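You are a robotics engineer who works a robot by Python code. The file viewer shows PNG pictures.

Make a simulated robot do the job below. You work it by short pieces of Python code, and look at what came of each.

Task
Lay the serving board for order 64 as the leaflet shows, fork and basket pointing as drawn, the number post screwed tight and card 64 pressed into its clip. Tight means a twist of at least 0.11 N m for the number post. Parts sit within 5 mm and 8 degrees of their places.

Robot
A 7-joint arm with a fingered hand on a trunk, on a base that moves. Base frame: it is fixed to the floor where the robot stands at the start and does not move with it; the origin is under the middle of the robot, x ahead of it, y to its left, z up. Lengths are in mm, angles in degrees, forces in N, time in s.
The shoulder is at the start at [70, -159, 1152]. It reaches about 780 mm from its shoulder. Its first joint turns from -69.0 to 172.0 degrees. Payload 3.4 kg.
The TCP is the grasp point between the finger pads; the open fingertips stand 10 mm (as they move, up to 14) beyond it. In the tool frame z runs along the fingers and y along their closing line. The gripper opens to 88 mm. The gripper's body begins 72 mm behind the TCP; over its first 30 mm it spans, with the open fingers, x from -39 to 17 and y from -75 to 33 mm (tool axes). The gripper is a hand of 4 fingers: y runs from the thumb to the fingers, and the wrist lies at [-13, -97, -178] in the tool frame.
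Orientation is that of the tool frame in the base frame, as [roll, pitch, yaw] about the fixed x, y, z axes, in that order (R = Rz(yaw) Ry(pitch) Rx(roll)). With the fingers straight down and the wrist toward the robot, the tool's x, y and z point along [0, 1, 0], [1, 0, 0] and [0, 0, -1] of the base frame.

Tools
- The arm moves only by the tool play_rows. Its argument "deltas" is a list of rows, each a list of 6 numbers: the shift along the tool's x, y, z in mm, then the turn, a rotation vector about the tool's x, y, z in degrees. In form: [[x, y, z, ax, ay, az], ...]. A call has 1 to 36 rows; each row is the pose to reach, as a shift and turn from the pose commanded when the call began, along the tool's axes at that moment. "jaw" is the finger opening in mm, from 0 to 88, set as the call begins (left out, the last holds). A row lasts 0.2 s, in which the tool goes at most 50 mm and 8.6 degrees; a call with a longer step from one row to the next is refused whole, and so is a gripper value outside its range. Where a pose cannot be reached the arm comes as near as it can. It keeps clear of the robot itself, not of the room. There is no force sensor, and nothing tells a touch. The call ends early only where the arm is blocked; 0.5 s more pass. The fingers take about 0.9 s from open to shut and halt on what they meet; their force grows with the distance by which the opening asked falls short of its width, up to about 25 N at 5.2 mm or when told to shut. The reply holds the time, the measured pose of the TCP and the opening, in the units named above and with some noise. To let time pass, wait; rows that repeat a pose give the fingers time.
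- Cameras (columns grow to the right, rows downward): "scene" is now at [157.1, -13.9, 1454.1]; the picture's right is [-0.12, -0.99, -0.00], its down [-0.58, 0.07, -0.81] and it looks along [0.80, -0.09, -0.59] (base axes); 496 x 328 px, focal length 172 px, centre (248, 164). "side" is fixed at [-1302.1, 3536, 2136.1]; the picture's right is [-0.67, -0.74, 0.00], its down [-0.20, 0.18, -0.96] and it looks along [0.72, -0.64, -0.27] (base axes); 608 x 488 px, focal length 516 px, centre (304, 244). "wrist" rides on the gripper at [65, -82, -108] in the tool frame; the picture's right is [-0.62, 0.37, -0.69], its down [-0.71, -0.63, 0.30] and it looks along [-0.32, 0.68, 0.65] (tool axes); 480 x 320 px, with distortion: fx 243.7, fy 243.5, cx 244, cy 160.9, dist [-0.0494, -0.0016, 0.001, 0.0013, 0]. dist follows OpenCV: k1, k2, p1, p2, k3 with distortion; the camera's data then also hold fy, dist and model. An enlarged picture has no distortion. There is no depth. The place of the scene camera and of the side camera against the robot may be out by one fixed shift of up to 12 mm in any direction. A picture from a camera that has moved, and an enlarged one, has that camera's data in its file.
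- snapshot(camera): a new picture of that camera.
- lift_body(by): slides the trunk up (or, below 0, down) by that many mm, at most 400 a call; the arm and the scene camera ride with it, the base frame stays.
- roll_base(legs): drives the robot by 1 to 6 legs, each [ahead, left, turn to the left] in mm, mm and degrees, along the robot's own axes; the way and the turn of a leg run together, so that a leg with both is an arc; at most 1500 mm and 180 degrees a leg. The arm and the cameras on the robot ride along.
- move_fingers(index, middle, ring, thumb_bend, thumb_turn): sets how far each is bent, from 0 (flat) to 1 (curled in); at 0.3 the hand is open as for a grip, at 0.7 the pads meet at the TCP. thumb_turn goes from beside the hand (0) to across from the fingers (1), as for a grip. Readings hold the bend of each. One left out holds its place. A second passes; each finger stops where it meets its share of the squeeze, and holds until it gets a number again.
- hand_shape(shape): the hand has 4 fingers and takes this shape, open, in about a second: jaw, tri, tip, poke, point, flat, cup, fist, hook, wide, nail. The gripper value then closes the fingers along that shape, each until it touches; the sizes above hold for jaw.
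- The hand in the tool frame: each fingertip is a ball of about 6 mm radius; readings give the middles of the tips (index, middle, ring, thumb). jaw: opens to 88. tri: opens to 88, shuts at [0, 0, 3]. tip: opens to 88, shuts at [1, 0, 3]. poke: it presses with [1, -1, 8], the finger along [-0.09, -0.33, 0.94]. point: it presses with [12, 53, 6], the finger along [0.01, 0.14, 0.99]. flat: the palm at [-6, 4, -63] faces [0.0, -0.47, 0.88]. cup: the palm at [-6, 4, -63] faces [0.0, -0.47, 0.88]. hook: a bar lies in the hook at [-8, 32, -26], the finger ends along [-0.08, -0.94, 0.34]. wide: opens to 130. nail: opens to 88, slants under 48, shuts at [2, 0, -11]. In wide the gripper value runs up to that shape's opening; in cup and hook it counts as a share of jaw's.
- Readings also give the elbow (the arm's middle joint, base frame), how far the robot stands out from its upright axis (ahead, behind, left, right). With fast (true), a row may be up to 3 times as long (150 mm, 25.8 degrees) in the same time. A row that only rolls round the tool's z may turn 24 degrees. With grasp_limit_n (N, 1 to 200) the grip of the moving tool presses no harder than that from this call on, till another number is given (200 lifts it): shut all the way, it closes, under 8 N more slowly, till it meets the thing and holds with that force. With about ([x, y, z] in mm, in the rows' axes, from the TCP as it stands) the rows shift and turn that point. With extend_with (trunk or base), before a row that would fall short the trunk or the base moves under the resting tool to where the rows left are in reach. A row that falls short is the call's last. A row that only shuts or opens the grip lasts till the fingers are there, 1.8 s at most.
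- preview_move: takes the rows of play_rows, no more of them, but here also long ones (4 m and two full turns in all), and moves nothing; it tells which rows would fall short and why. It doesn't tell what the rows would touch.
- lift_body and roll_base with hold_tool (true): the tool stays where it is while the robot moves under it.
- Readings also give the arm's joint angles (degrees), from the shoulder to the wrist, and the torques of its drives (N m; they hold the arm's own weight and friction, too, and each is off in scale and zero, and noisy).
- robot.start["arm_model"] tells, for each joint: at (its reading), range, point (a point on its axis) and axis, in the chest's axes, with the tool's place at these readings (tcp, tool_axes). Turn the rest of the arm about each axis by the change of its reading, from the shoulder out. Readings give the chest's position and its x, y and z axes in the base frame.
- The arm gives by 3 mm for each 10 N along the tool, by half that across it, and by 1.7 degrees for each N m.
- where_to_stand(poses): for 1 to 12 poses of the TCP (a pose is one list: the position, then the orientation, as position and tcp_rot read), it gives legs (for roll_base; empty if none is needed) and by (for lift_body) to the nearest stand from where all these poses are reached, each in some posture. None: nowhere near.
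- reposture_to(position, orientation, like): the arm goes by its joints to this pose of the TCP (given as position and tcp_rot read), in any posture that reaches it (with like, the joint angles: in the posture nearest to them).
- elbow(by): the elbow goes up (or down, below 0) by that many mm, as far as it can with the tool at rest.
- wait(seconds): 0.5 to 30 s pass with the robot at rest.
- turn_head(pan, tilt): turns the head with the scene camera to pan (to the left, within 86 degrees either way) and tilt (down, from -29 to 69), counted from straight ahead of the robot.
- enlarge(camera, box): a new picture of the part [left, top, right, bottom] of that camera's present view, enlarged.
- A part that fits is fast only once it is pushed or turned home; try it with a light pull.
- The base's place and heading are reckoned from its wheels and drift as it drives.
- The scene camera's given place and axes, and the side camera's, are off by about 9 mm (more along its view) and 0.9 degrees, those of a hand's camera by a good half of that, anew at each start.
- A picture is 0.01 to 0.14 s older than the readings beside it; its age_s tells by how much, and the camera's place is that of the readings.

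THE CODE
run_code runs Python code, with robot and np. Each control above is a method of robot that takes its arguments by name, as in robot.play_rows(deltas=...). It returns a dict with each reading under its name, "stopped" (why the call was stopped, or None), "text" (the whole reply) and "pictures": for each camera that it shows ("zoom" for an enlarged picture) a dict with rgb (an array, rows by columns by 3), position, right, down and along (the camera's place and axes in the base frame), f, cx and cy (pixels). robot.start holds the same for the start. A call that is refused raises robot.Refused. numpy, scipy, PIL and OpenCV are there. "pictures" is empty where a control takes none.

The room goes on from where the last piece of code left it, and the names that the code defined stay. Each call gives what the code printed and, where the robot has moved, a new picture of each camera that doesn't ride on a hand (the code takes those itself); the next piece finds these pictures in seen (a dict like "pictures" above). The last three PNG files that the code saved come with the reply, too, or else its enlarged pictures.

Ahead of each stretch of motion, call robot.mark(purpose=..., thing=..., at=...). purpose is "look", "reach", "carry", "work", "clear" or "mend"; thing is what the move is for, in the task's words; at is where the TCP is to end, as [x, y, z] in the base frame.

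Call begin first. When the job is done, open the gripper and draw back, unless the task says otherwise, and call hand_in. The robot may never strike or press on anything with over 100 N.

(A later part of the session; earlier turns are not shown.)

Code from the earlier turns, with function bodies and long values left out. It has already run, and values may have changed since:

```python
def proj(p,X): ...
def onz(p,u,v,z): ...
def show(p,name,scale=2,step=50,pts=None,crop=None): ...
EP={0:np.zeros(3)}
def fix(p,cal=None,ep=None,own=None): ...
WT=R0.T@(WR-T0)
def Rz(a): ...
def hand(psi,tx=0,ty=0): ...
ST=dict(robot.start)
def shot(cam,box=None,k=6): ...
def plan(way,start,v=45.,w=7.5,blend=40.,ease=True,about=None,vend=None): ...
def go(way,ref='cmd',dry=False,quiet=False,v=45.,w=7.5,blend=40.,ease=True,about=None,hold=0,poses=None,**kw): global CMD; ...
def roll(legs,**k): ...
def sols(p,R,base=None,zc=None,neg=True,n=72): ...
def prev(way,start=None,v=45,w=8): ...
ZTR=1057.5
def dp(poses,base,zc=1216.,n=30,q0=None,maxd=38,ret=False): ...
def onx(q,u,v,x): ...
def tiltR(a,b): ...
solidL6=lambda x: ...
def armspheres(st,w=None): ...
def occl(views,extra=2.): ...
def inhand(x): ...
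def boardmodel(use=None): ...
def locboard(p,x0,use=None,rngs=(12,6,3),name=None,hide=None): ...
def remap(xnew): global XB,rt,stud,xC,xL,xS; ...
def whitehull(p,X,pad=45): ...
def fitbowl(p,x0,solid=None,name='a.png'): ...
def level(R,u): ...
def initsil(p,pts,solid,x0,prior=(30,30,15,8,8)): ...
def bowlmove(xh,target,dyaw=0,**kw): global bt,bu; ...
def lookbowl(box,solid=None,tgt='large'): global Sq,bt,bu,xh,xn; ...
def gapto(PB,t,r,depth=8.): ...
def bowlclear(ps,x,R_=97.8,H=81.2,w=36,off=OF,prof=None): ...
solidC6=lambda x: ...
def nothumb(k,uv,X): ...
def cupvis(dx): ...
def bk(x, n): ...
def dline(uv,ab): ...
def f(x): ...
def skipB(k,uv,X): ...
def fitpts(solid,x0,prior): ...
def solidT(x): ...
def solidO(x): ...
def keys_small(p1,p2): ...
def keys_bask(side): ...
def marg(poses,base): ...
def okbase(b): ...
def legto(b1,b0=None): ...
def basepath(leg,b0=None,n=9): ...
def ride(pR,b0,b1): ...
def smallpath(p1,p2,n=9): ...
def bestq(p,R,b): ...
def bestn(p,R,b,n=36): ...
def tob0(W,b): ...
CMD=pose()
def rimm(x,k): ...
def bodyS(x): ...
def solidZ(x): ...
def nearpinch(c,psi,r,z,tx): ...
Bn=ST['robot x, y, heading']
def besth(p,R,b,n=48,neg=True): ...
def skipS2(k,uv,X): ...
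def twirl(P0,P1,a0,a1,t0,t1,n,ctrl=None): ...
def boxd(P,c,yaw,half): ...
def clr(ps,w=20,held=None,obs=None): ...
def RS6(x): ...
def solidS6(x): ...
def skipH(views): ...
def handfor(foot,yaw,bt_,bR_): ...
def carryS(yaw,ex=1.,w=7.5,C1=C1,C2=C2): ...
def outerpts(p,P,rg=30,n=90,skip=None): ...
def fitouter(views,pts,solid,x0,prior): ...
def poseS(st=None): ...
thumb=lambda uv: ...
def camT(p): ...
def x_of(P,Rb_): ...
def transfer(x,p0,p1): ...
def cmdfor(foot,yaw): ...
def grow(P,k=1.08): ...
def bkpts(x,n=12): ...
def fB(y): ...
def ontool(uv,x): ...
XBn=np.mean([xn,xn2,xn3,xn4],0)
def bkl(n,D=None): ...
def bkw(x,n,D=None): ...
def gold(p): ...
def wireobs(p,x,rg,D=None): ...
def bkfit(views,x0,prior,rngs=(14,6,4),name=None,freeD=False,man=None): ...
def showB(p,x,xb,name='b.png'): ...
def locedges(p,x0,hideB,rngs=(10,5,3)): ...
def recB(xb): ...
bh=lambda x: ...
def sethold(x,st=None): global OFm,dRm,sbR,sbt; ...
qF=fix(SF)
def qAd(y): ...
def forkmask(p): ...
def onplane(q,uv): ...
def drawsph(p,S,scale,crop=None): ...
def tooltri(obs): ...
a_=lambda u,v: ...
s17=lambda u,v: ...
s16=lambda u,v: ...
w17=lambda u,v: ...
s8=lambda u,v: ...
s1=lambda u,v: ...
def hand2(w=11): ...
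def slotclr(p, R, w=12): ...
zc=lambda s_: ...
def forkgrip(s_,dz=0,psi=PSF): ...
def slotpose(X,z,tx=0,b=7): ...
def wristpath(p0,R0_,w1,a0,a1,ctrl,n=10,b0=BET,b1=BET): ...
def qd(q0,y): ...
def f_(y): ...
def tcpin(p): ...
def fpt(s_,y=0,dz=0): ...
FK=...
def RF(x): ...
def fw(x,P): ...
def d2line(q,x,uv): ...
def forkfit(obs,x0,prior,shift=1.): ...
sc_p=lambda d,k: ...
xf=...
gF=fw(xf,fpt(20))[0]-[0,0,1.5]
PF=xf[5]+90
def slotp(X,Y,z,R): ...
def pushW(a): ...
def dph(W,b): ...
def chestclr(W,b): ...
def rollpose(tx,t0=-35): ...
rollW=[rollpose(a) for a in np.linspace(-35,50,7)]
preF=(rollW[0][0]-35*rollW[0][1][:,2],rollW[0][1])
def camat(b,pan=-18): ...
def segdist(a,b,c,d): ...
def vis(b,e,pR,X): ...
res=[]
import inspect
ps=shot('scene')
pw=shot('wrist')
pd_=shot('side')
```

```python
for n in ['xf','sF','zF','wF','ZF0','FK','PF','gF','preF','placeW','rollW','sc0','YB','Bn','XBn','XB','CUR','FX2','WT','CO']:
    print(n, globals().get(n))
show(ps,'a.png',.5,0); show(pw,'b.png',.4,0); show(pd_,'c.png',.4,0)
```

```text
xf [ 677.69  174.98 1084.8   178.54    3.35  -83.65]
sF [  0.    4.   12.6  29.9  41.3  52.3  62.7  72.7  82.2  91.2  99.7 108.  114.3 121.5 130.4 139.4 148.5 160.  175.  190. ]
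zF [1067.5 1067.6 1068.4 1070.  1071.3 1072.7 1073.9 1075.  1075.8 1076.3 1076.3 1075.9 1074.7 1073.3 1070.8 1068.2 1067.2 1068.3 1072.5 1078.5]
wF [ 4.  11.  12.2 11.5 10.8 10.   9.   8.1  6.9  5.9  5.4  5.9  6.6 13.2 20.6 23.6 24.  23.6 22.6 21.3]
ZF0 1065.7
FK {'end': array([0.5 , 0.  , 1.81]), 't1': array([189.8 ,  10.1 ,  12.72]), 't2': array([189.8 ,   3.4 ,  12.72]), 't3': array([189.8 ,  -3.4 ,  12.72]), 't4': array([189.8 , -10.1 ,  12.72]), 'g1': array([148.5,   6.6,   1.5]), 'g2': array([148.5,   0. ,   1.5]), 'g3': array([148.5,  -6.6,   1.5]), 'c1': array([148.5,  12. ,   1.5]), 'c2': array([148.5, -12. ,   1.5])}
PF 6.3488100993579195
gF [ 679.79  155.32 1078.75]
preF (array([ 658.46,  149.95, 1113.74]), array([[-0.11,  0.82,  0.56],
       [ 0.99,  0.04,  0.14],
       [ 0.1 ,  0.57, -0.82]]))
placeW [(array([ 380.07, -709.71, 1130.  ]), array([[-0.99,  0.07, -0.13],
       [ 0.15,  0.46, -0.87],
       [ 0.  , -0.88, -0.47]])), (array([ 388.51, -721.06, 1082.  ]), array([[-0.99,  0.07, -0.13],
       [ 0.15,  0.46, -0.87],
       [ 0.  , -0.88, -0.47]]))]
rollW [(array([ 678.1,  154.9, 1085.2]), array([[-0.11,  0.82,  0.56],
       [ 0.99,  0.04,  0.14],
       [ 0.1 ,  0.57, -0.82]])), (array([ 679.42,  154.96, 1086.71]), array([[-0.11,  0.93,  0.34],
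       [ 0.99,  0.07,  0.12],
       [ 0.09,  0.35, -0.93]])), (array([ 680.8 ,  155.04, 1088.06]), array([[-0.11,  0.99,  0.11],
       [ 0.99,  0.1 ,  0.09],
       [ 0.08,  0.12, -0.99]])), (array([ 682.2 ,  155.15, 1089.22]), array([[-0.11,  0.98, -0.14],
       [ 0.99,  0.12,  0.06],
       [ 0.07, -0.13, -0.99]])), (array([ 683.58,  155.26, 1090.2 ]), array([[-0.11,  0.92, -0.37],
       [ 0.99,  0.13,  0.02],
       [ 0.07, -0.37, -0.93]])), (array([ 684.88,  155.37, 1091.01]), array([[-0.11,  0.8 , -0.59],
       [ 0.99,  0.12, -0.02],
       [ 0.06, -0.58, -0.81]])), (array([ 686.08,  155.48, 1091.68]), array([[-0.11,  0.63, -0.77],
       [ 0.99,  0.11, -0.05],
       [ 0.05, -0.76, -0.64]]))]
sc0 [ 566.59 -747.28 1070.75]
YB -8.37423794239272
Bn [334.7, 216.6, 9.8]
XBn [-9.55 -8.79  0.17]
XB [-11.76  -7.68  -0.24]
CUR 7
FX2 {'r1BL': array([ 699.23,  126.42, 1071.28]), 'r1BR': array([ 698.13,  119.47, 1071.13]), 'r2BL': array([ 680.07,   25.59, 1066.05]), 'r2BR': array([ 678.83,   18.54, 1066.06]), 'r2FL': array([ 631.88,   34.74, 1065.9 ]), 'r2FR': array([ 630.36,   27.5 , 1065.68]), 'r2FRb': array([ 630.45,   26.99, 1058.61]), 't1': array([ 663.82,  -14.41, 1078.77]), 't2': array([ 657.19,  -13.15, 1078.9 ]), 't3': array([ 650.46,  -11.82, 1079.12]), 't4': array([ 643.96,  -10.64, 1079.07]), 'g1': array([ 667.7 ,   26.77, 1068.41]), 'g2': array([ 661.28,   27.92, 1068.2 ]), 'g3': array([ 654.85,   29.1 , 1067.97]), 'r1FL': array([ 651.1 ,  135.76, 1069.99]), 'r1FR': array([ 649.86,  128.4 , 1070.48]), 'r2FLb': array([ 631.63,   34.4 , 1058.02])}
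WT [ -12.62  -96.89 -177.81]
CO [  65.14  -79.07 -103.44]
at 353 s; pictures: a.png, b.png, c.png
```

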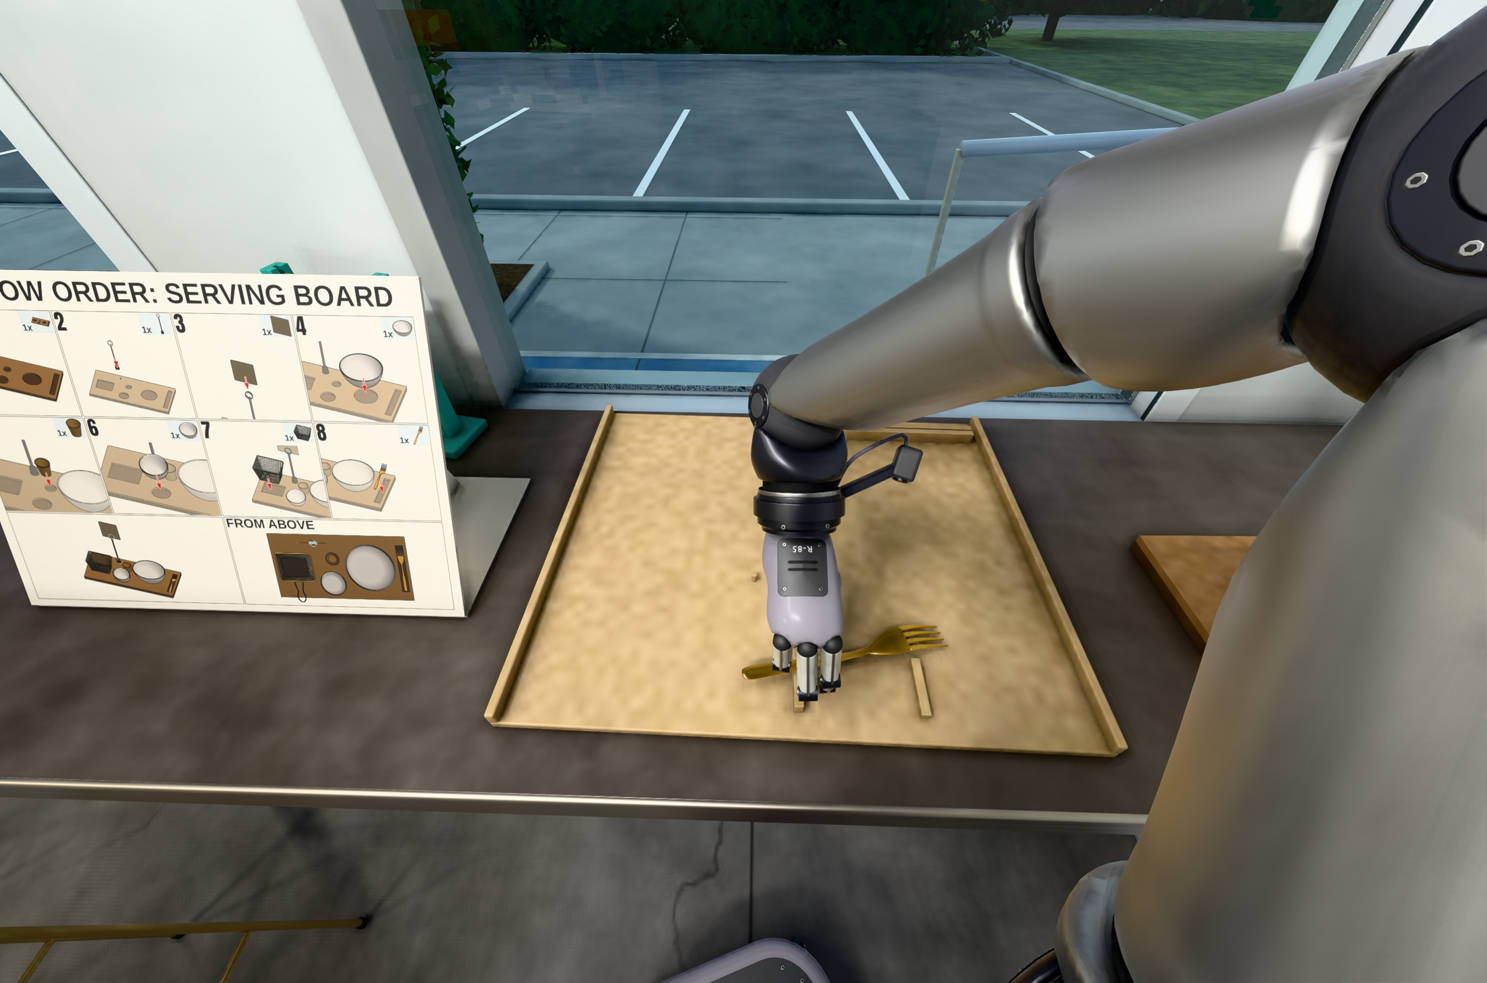

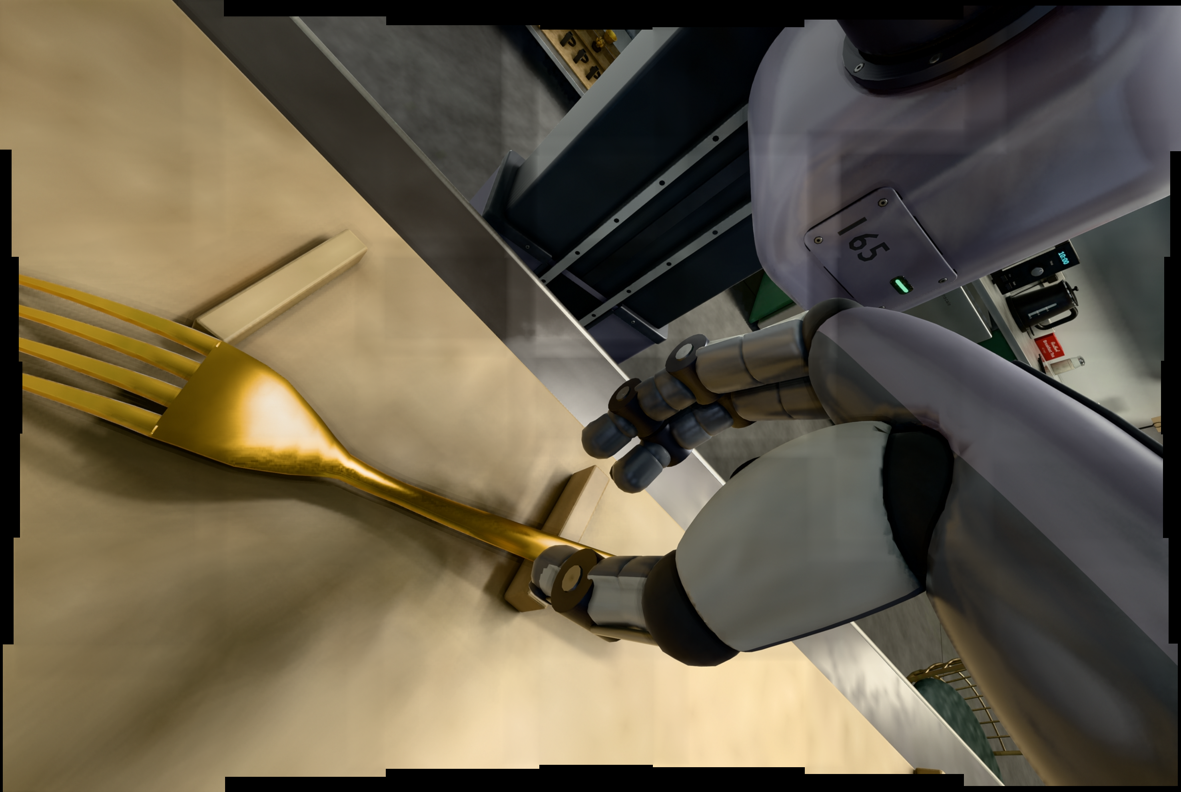

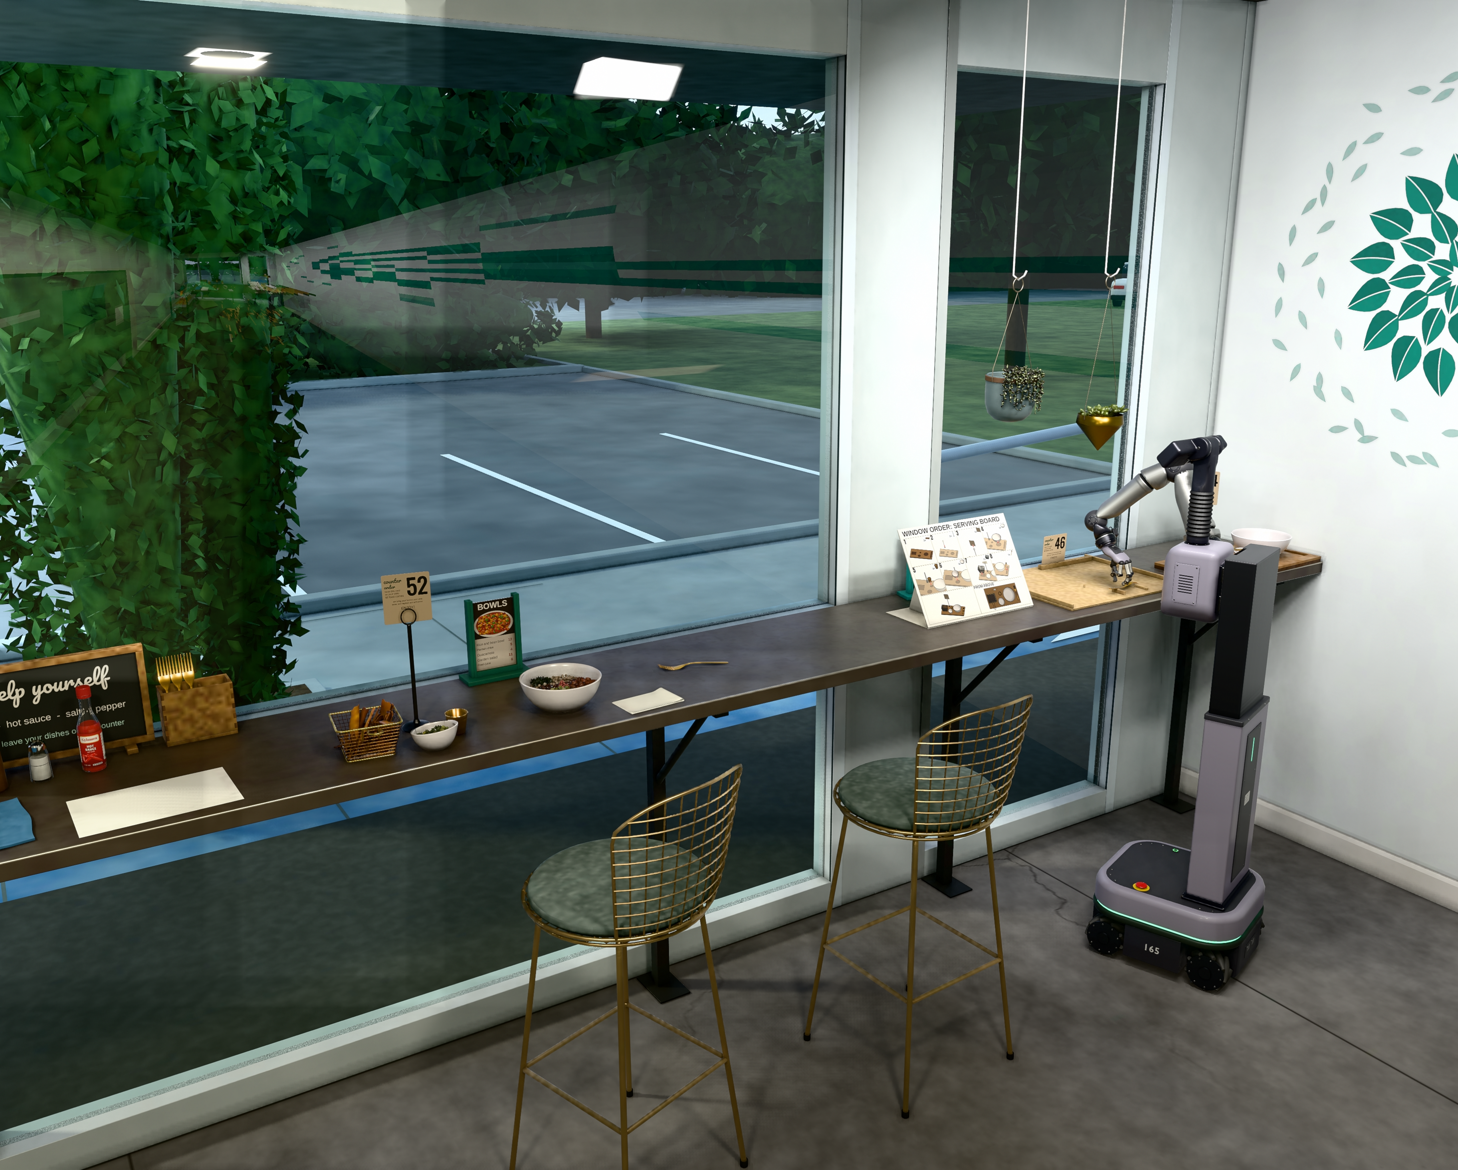

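```python
def rollpose(tx,t0=-45,g0=None):
    g0=gF if g0 is None else g0
    k=(tx-t0)/(50-t0); R=hand(PF,tx,5.5-2.5*k); return g0+[4*k,0,3+8*k]-3*R[:,2],R
for t0 in(-35,-45,-52):
    W=[rollpose(t,t0) for t in np.linspace(t0,65,8)]; pre=(W[0][0]-40*W[0][1][:,2],W[0][1])
    print('t0',t0,'wrist',W[0][0]+W[0][1]@WT)
    for b in[(180,-60,25),(180,-120,40),(200,-60,25),(160,-60,25),(180,-20,20),(220,-100,35),(150,0,15),(200,-140,45),(180,20,10)]:
        print('  ',b,okbase(b),dph([pre]+W,b),chestclr([pre]+W,b))
```

```text
t0 -35 wrist [ 500.21  113.78 1172.65]
   (180, -60, 25) True -1 179
   (180, -120, 40) True -1 213
   (200, -60, 25) True -1 161
   (160, -60, 25) True -1 197
   (180, -20, 20) True -1 162
   (220, -100, 35) True 18 169
   (150, 0, 15) True -1 183
   (200, -140, 45) True 11 210
   (180, 20, 10) True -1 147
t0 -45 wrist [ 486.65  115.47 1139.61]
   (180, -60, 25) True -1 162
   (180, -120, 40) True -1 199
   (200, -60, 25) True -1 144
   (160, -60, 25) True -1 181
   (180, -20, 20) True -1 144
   (220, -100, 35) True 18 154
   (150, 0, 15) True -1 165
   (200, -140, 45) True 12 198
   (180, 20, 10) True -1 128
t0 -52 wrist [ 480.66  117.15 1115.35]
   (180, -60, 25) True -1 155
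   (180, -120, 40) True -1 193
   (200, -60, 25) True -1 137
   (160, -60, 25) True -1 173
   (180, -20, 20) True -1 136
   (220, -100, 35) True 12 147
   (150, 0, 15) True -1 156
   (200, -140, 45) True 12 192
   (180, 20, 10) True -1 119
at 353 s; pictures: none, as the robot has not moved
```

```python
import itertools,time
t0=-45
W=[rollpose(t,t0) for t in np.linspace(t0,52,7)]; pre=(W[0][0]-40*W[0][1][:,2],W[0][1])
res=[]
t_=time.time()
for b in itertools.product((180,220,260),(-120,-60,0),(10,25,40)):
    if not okbase(b): continue
    res.append((dph([pre]+W,b),b,chestclr([pre]+W,b)))
    if time.time()-t_>50: break
for r in sorted(res,reverse=True)[:14]: print(r)
print(time.time()-t_)
```

```text
(22, (180, -120, 40), 199)
(21, (180, -60, 25), 162)
(19, (220, 0, 10), 92)
(18, (220, -120, 40), 169)
(18, (220, -120, 25), 152)
(17, (220, -60, 25), 126)
(16, (180, -60, 40), 161)
(15, (260, 0, 10), 53)
(15, (180, 0, 25), 137)
(14, (260, -120, 40), 138)
(14, (260, -120, 25), 115)
(13, (260, -60, 25), 90)
(13, (180, 0, 10), 132)
(11, (260, -60, 10), 63)
8.329651355743408
at 353 s; pictures: none, as the robot has not moved
```

```python
for b in[(180,-60,25),(180,-90,32),(200,-40,20)]:
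    ps_=plan(W,pre,45,16,10,False); out=dp([pre]+ps_,b,n=48,ret=True); print(b,dph([pre]+W,b))
    for (q,e),pR in zip(out,[pre]+ps_): print('  ',q.round(),e.round(),[vis(b,e,pR,fw(xf,fpt(s_))[0]) for s_ in(20,100,170)])
# intermediate (lifted) pose and its ride
Pl=(np.array([668,118,1140.]),hand(158,0,3))
for b in[(180,-60,25)]:
    pr=ride(Pl,Bn,b); m,q,e=besth(*pr,b); print(pr[0],m,q,e,[vis(b,e,pr,fw(xf,fpt(s_))[0]) for s_ in(0,20,100,170)])
    leg=legto(b); print(leg); print(clr([ride(Pl,Bn,x) for x in basepath(leg)],28))
    print([okbase(x) for x in basepath(leg)])
```

```text
(180, -60, 25) 21
   [ 134.    1.   43.  123. -133.  -91.  151.] [ 499.  -69. 1397.] [2, -26, -35]
   [ 129.    2.   40.  117. -138.  -87.  150.] [ 517.  -68. 1375.] [5, -26, -33]
   [ 130.   13.   46.  116. -129.  -75.  134.] [ 532. -116. 1379.] [-16, -34, -24]
   [ 127.   21.   54.  109. -115.  -68.  114.] [ 548. -150. 1365.] [-23, -9, -1]
   [125.  23.  56.  98. -94. -64.  94.] [ 553. -156. 1358.] [27, 32, 31]
   [125.  19.  53.  84. -69. -64.  73.] [ 551. -139. 1357.] [72, 65, 57]
   [120.  14.  50.  65. -48. -74.  54.] [ 555. -108. 1338.] [96, 78, 60]
   [109.   5.  50.  37. -36. -93.  41.] [ 557.  -61. 1289.] [83, 47, 13]
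(180, -90, 32) 22
   [ 133.    4.   41.  121. -131.  -93.  150.] [ 509.  -72. 1393.] [-3, -32, -28]
   [ 128.    6.   38.  116. -136.  -89.  149.] [ 527.  -71. 1371.] [1, -33, -26]
   [ 129.   16.   44.  115. -128.  -77.  134.] [ 545. -118. 1374.] [-21, -35, -19]
   [ 126.   25.   52.  108. -115.  -71.  115.] [ 563. -153. 1359.] [-20, -3, 5]
   [125.  27.  56.  98. -95. -67.  96.] [ 568. -161. 1351.] [30, 36, 36]
   [124.  24.  52.  84. -71. -66.  76.] [ 566. -146. 1351.] [75, 70, 62]
   [119.  19.  50.  66. -51. -75.  58.] [ 569. -117. 1334.] [101, 85, 66]
   [109.  11.  51.  40. -38. -93.  44.] [ 569.  -73. 1290.] [93, 58, 24]
(200, -40, 20) 19
   [ 131.    1.   49.  126. -136.  -96.  149.] [ 524.  -74. 1387.] [10, -20, -34]
   [ 126.    2.   46.  121. -140.  -92.  148.] [ 540.  -74. 1366.] [12, -21, -38]
   [ 121.   17.   58.  119. -135.  -84.  129.] [ 568. -134. 1345.] [-7, -31, -32]
   [ 117.   24.   67.  112. -121.  -77.  111.] [ 578. -164. 1328.] [-29, -17, -12]
   [ 116.   25.   70.  102. -102.  -73.   94.] [ 579. -168. 1324.] [20, 23, 22]
   [112.  23.  73.  88. -85. -76.  78.] [ 584. -157. 1311.] [66, 59, 48]
   [107.  18.  77.  71. -72. -85.  64.] [ 589. -132. 1290.] [95, 77, 57]
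   [103.   9.  75.  47. -58. -97.  50.] [ 584.  -86. 1272.] [98, 67, 38]
[ 527.49  -67.76 1140.  ] 22.297527452142845 [ 147.7    54.42   40.72  116.03  -26.77  -91.86 -104.7 ] [ 504.15 -321.66 1355.48] [144, 136, 106, 82]
[-231.0124989337118, -218.32091657228816, 15.2]
{'c46': (224, 0), 'c64': (283, 8), 'post': (288, 8), 'cup': (329, 8), 'tray': (72, 7), 'large': (369, 8), 'small': (279, 8), 'fork': (51, 0), 'board': (157, 8), 'bask': (130, 8)}
[np.True_, np.True_, np.True_, np.True_, np.True_, np.True_, np.True_, np.True_, np.True_]
at 353 s; pictures: none, as the robot has not moved
```

```python
robot.mark(purpose='mend',thing='fork',at=[527,-68,1140])
go([Pl],v=22,jaw=22)
pA=shot('scene',[200,170,350,260]); pAw=shot('wrist',[0,60,330,300],4)
pAfull=shot('scene',[140,120,400,270],4)
roll([legto((180,-60,25))])
pB=shot('scene',None,3)
show(pA,'a.png',1.5,100); show(pAw,'b.png',1,100); show(pB,'c.png',1,100)
```

```text
{'time': 354.1, 'position': [667.4, 119.9, 1141.3], 'tcp_rot': [179.8, -3.0, -111.4], 'width': 22.2, 'bend': [0.61, 0.6, 0.95, 0.6, 1.0], 'fingertips': [[7.2, 16.1, 3.1], [-8.4, 17.0, 3.1], [-21.2, -5.7, -46.8], [0.9, -17.8, 2.2]], 'joint angles': [166.1, 16.3, 5.2, 115.7, 2.5, -83.4, -142.5], 'joint torques': [5.7, -1.93, 1.96, -2.85, 0.32, -0.32, 0.04], 'elbow': [533.5, 10.8, 1469.4], 'chest position': [335.5, 215.2, 1216.3], 'robot x, y, heading': [334.7, 216.6, 9.8]}
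meas-cmd [-0.6  1.9  1.3] [0.07 0.19 0.59]
{'time': 356.6, 'position': [528.3, -60.6, 1141.0], 'tcp_rot': [179.8, -3.1, -96.5], 'width': 22.9, 'bend': [0.6, 0.6, 0.95, 0.6, 1.0], 'fingertips': [[7.8, 16.5, 3.4], [-8.4, 17.0, 3.1], [-21.2, -5.7, -46.8], [0.0, -17.4, 2.1]], 'joint angles': [166.1, 16.3, 5.1, 115.6, 2.7, -83.5, -142.2], 'joint torques': [5.63, -2.07, 2.16, -2.88, 0.24, -0.24, 0.0], 'elbow': [429.2, -196.7, 1472.4], 'chest position': [180.9, -59.2, 1217.5], 'robot x, y, heading': [177.8, -58.1, 25.4]}
at 357 s; pictures: scene, side, a.png, b.png, c.png
```

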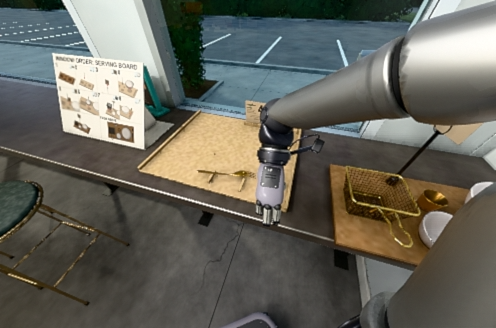

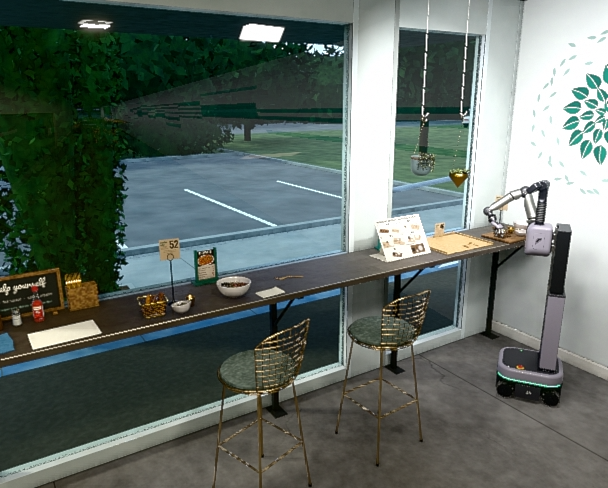

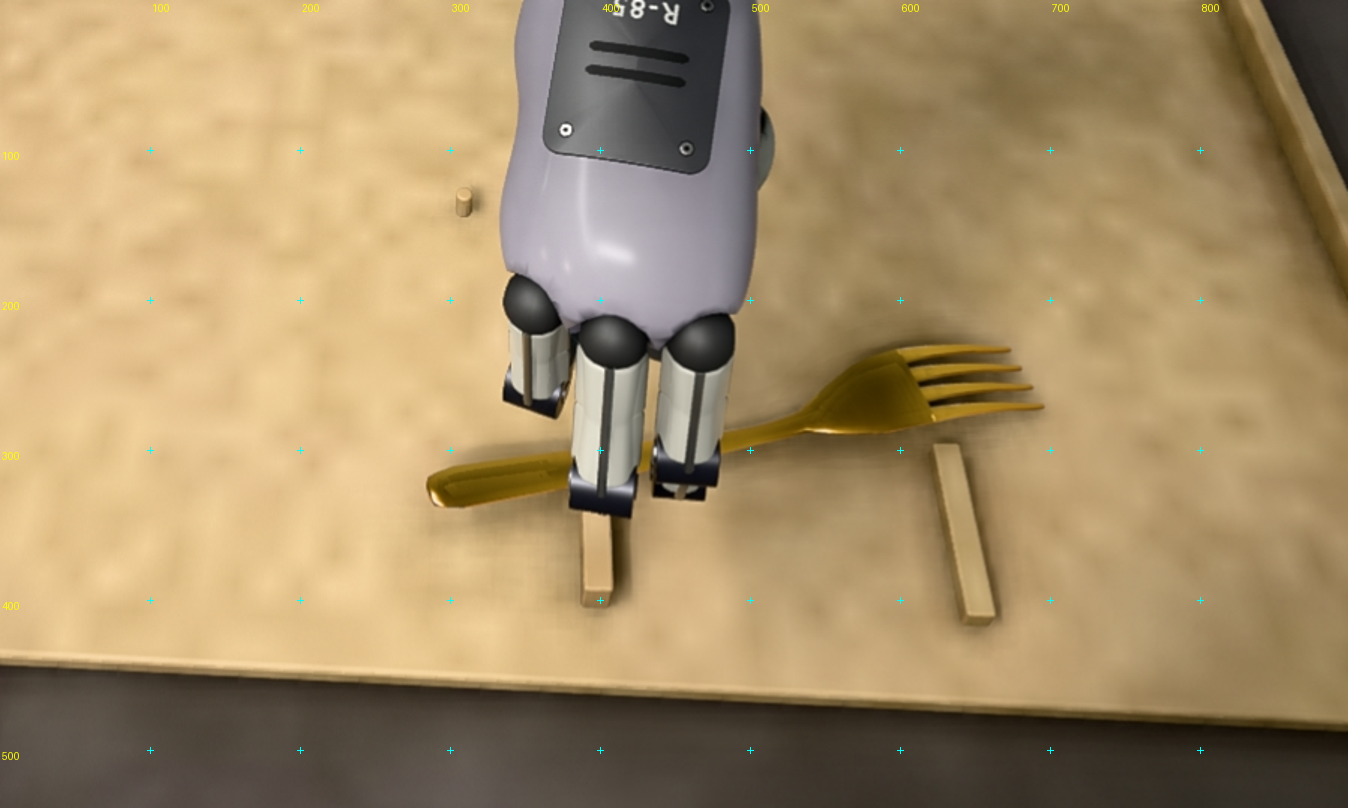

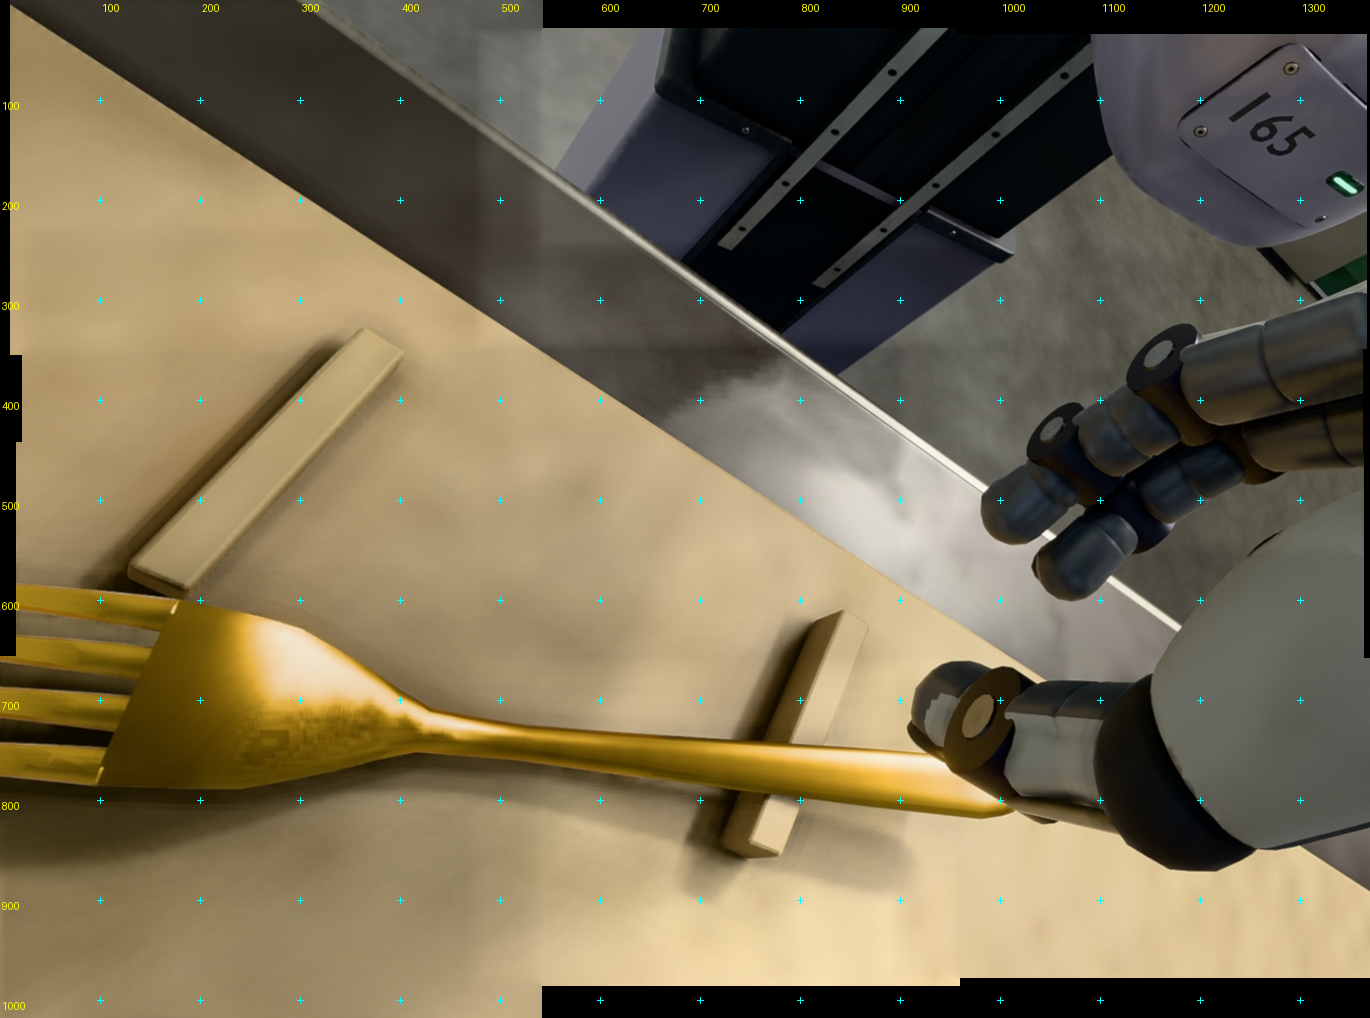

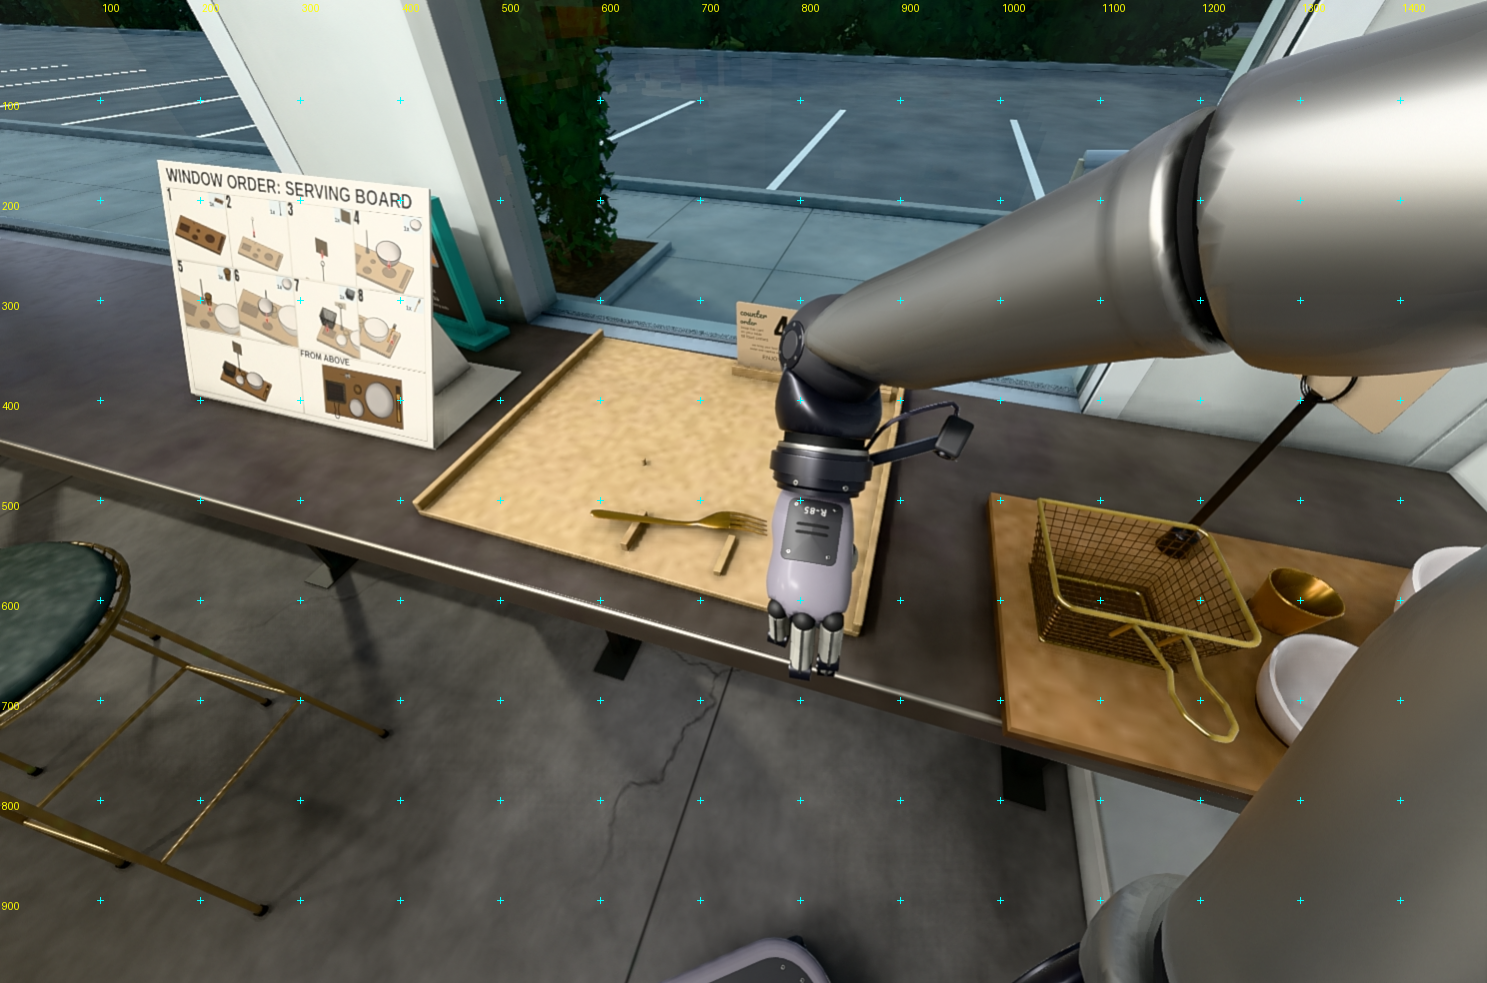

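```python
pB1=shot('scene',[186,148,266,200]); 
show(pB1,'a.png',3,50,pts=proj(fix(pB1),fw(xf,np.array(list(FK.values())))))
show(pA,'b.png',3,50,crop=(260,200,720,430),pts=proj(fix(pA),fw(xf,np.array(list(FK.values())))))
print(pB1['rgb'].shape,EP)
xb=locboard(shot('scene',[320,150,440,270],5),XBn,hide=None,name='c.png')
```

```text
(328, 495, 3) {5: array([ 0.87, -1.7 , -0.44]), 1: array([ 3.19,  2.84, -0.31]), 0: array([ 2.36,  1.15, -0.37]), 6: array([0., 0., 0.]), 7: array([0., 0., 0.]), 8: array([0., 0., 0.])}
fit [-5.21 -3.76  0.69] sd [0.28 0.09 0.08] n [49] med 0.18
at 357 s; pictures: a.png, b.png, c.png
```

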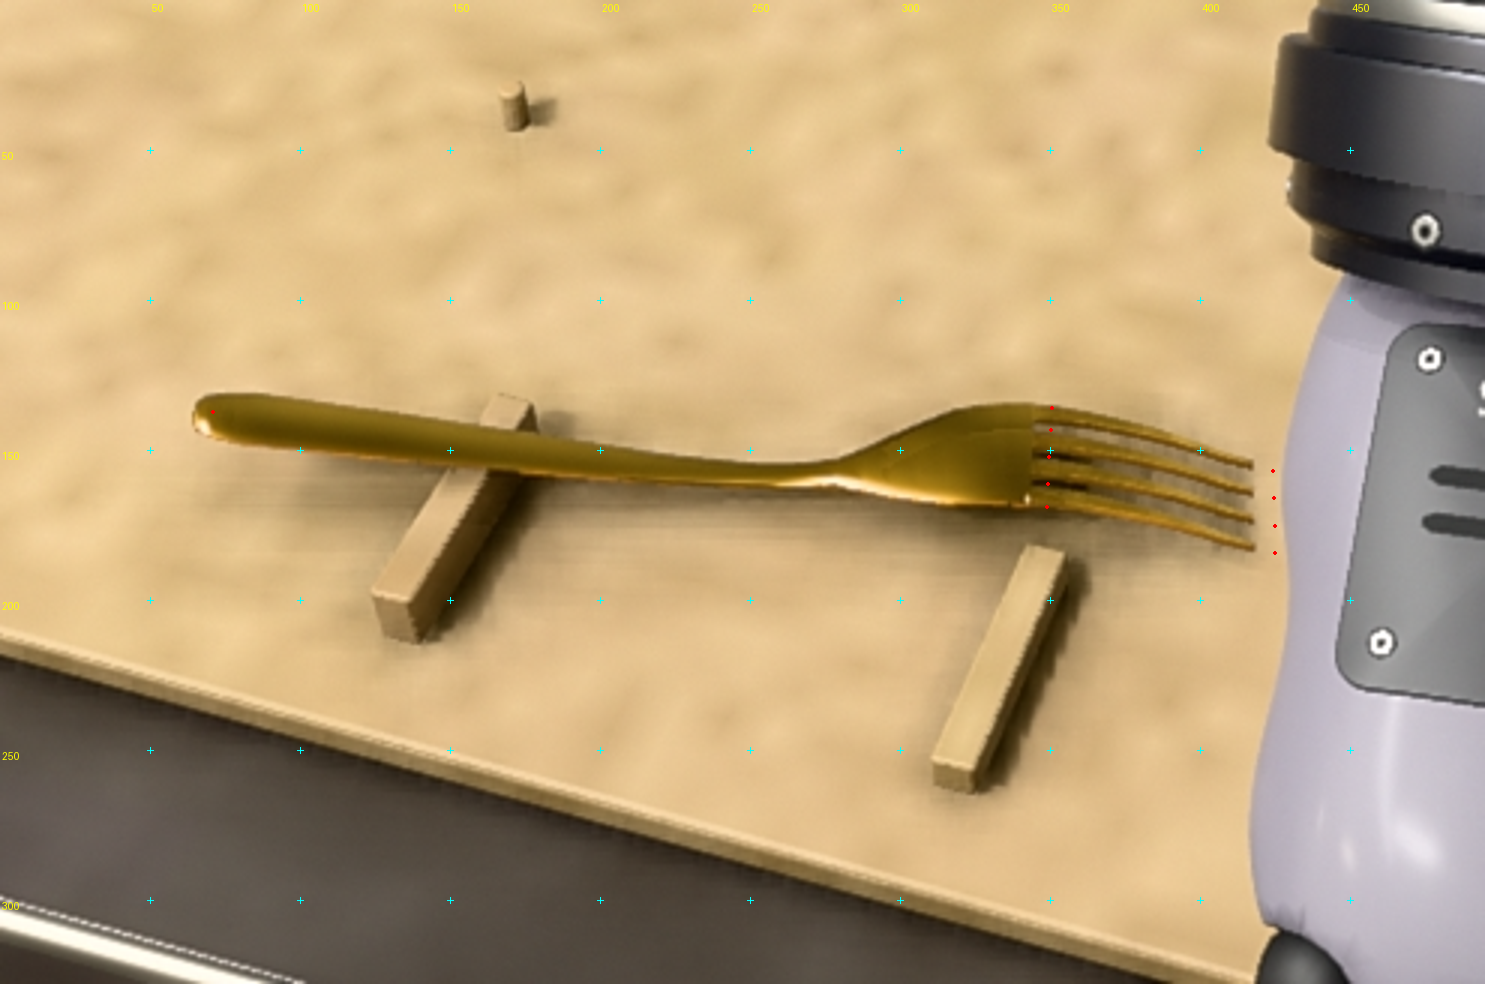

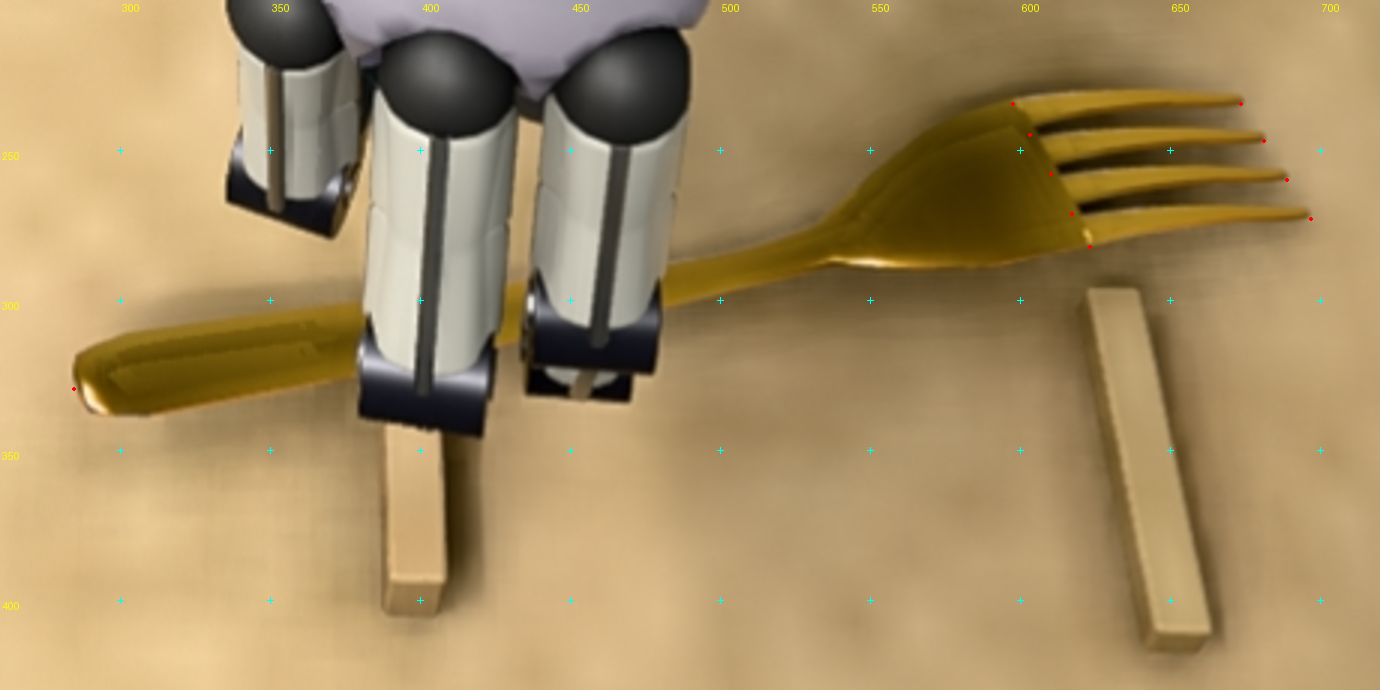

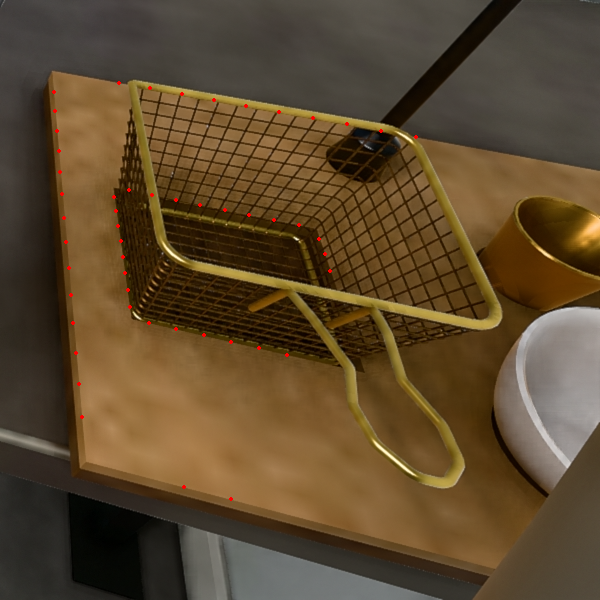

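```python
oB=sc_p({'end':(194,414),'t4':(1252,465),'t3':(1252,491),'t2':(1253,520),'t1':(1254,547),'c2':(1033,405),'c1':(1029,505)},3)
midB=[np.array(v)/3 for v in[(300,422),(400,435),(600,458),(700,470),(800,474)]]
oA={n:np.array(v)/3+[260,200] for n,v in {'end':(76,381),'t4':(1243,100),'t3':(1264,137),'t2':(1287,175),'t1':(1310,214),'c2':(1012,99),'c1':(1091,244)}.items()}
midA=[np.array(v)/3+[260,200] for v in[(200,364),(340,344),(700,278),(800,252)]]
xA=forkfit([(pA,oA,midA)],xf,[10,10,1.5,3,1,3])
xB=forkfit([(pB1,oB,midB)],xf+[0,0,-1,0,0,0],[10,10,.5,3,1,3])
for x in(xf,xA,xB): print(fw(x,np.array([FK['end'],fpt(20),fpt(48),FK['t1'],FK['t4']])))
q=fix(pB1); print('rest1 front bottom',onz(q,385/3,637/3,ZTR),onz(q,419/3,642/3,ZTR),'top',onz(q,373/3,595/3,1070.8),onz(q,410/3,601/3,1070.8), 'back',onz(q,497/3,393/3,1070.8),onz(q,531/3,399/3,1070.8))
q=fix(pA); print('old',onz(q,260+386/3,200+612/3,ZTR),onz(q,260+440/3,200+614/3,ZTR),onz(q,260+388/3,200+578/3,1070.8),onz(q,260+445/3,200+580/3,1070.8))
```

```text
fork [ 678.11  174.62 1084.66  178.7     3.34  -83.57] cost 2.3 sd [0.75 0.41 1.37 1.34 0.33 0.2 ]
fork [ 677.84  178.54 1083.83  179.74    3.73  -82.92] cost 1.2 sd [0.6  0.35 0.48 1.64 0.6  0.55]
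[[ 677.69  174.58 1082.96]
 [ 679.79  155.32 1080.25]
 [ 682.78  127.71 1075.55]
 [ 688.2   -13.76 1061.26]
 [ 708.27  -11.5  1060.74]]
[[ 678.11  174.22 1082.82]
 [ 680.25  154.96 1080.12]
 [ 683.29  127.35 1075.42]
 [ 688.94  -14.11 1061.15]
 [ 709.    -11.82 1060.69]]
[[ 677.88  178.16 1081.99]
 [ 680.26  158.95 1079.15]
 [ 683.66  131.42 1074.27]
 [ 690.99   -9.85 1058.83]
 [ 711.04   -7.35 1058.74]]
rest1 front bottom [ 651.7   139.72 1057.5 ] [ 651.41  133.48 1057.5 ] top [ 650.41  139.2  1070.8 ] [ 649.96  132.5  1070.8 ] back [ 699.42  130.83 1070.8 ] [ 698.79  124.26 1070.8 ]
old [ 651.93  134.84 1057.5 ] [ 650.62  127.56 1057.5 ] [ 651.27  135.7  1070.8 ] [ 649.94  128.18 1070.8 ]
at 357 s; pictures: none, as the robot has not moved
```

```python
PF=xB[5]+90; gF=np.array([680.3,159.0,1078.2]); B1=ST['robot x, y, heading']
G0=rollpose(-45); preF=(G0[0]-35*G0[1][:,2],G0[1]); print(G0,preF[0])
wayA=[(np.array([565,40,1150.]),hand(120,-6,3)),(np.array([605,120,1145.]),hand(62,-24,4)),preF]
psA=plan(wayA,CMD,45,7.8,60); print(len(psA)); print(clr(psA,22))
go(None,poses=psA,dry=True)
W=[rollpose(t) for t in np.linspace(-45,55,7)]
prev(wayA+W,w=12)
print(dp(psA+plan(W,preF,45,10,10,False),B1,n=48,q0=ST['joint angles']))
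```

```text
(array([ 678.22,  158.54, 1083.31]), array([[-0.12,  0.71,  0.69],
       [ 0.99,  0.02,  0.15],
       [ 0.1 ,  0.7 , -0.7 ]])) [ 653.95  153.13 1107.95]
24
{'c46': (310, 4), 'c64': (290, 0), 'post': (294, 0), 'cup': (336, 0), 'tray': (29, 23), 'large': (375, 0), 'small': (285, 0), 'fork': (18, 23), 'board': (169, 0), 'bask': (135, 0)}
24 rows; every row is in reach
fingertips at the last pose, as now bent (base frame): [[663.0, 165.0, 1119.0], [665.0, 150.0, 1118.0], [616.0, 128.0, 1136.0], [639.0, 157.0, 1095.0]]
24 every row is in reach
fingertips at the last pose, as now bent (base frame): [[689.0, 172.0, 1077.0], [691.0, 157.0, 1076.0], [721.0, 146.0, 1123.0], [671.0, 161.0, 1106.0]]
(6, 35)
at 357 s; pictures: scene, side
```

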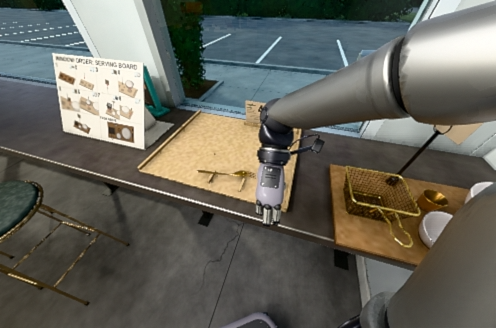

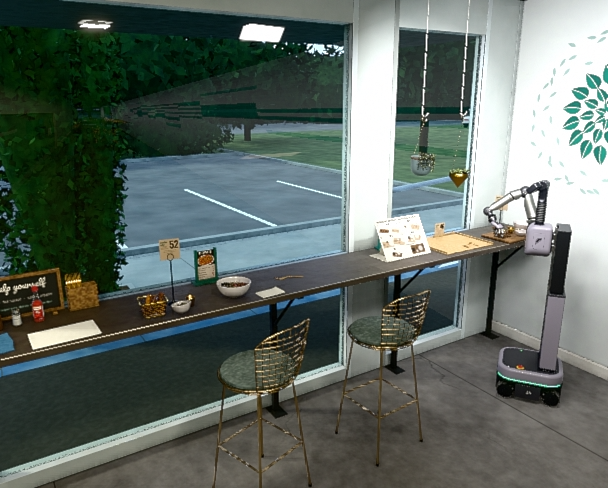

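```python
robot.mark(purpose='reach',thing='fork',at=[float(v) for v in preF[0]])
go(None,poses=psA)
pCw=shot('wrist',[150,60,400,260],5); pC=shot('scene',[170,130,266,200])
show(pCw,'a.png',1.1,100,pts=proj(fix(pCw),fw(xB-[0,0,1,0,0,0],np.array([fpt(s_,y) for s_ in(0,10,20,30,40,50) for y in(-5.8,5.8)]))))
show(pC,'b.png',2,100)
```

```text
{'time': 362.0, 'position': [648.8, 158.6, 1108.6], 'tcp_rot': [135.1, -5.7, 97.7], 'width': 22.9, 'bend': [0.6, 0.6, 0.95, 0.6, 1.0], 'fingertips': [[7.8, 16.5, 3.4], [-8.4, 17.0, 3.1], [-21.2, -5.7, -46.8], [0.0, -17.4, 2.1]], 'joint angles': [112.5, 17.7, 59.7, 122.6, 27.0, 106.1, -49.5], 'joint torques': [7.74, 0.37, 5.3, -0.96, -0.53, 0.38, -0.06], 'elbow': [570.7, -115.1, 1309.5], 'chest position': [180.3, -57.4, 1218.4], 'robot x, y, heading': [177.8, -58.2, 25.4]}
meas-cmd [-5.15  5.47  0.65] [0.19 0.12 0.63]
at 362 s; pictures: scene, side, a.png, b.png
```

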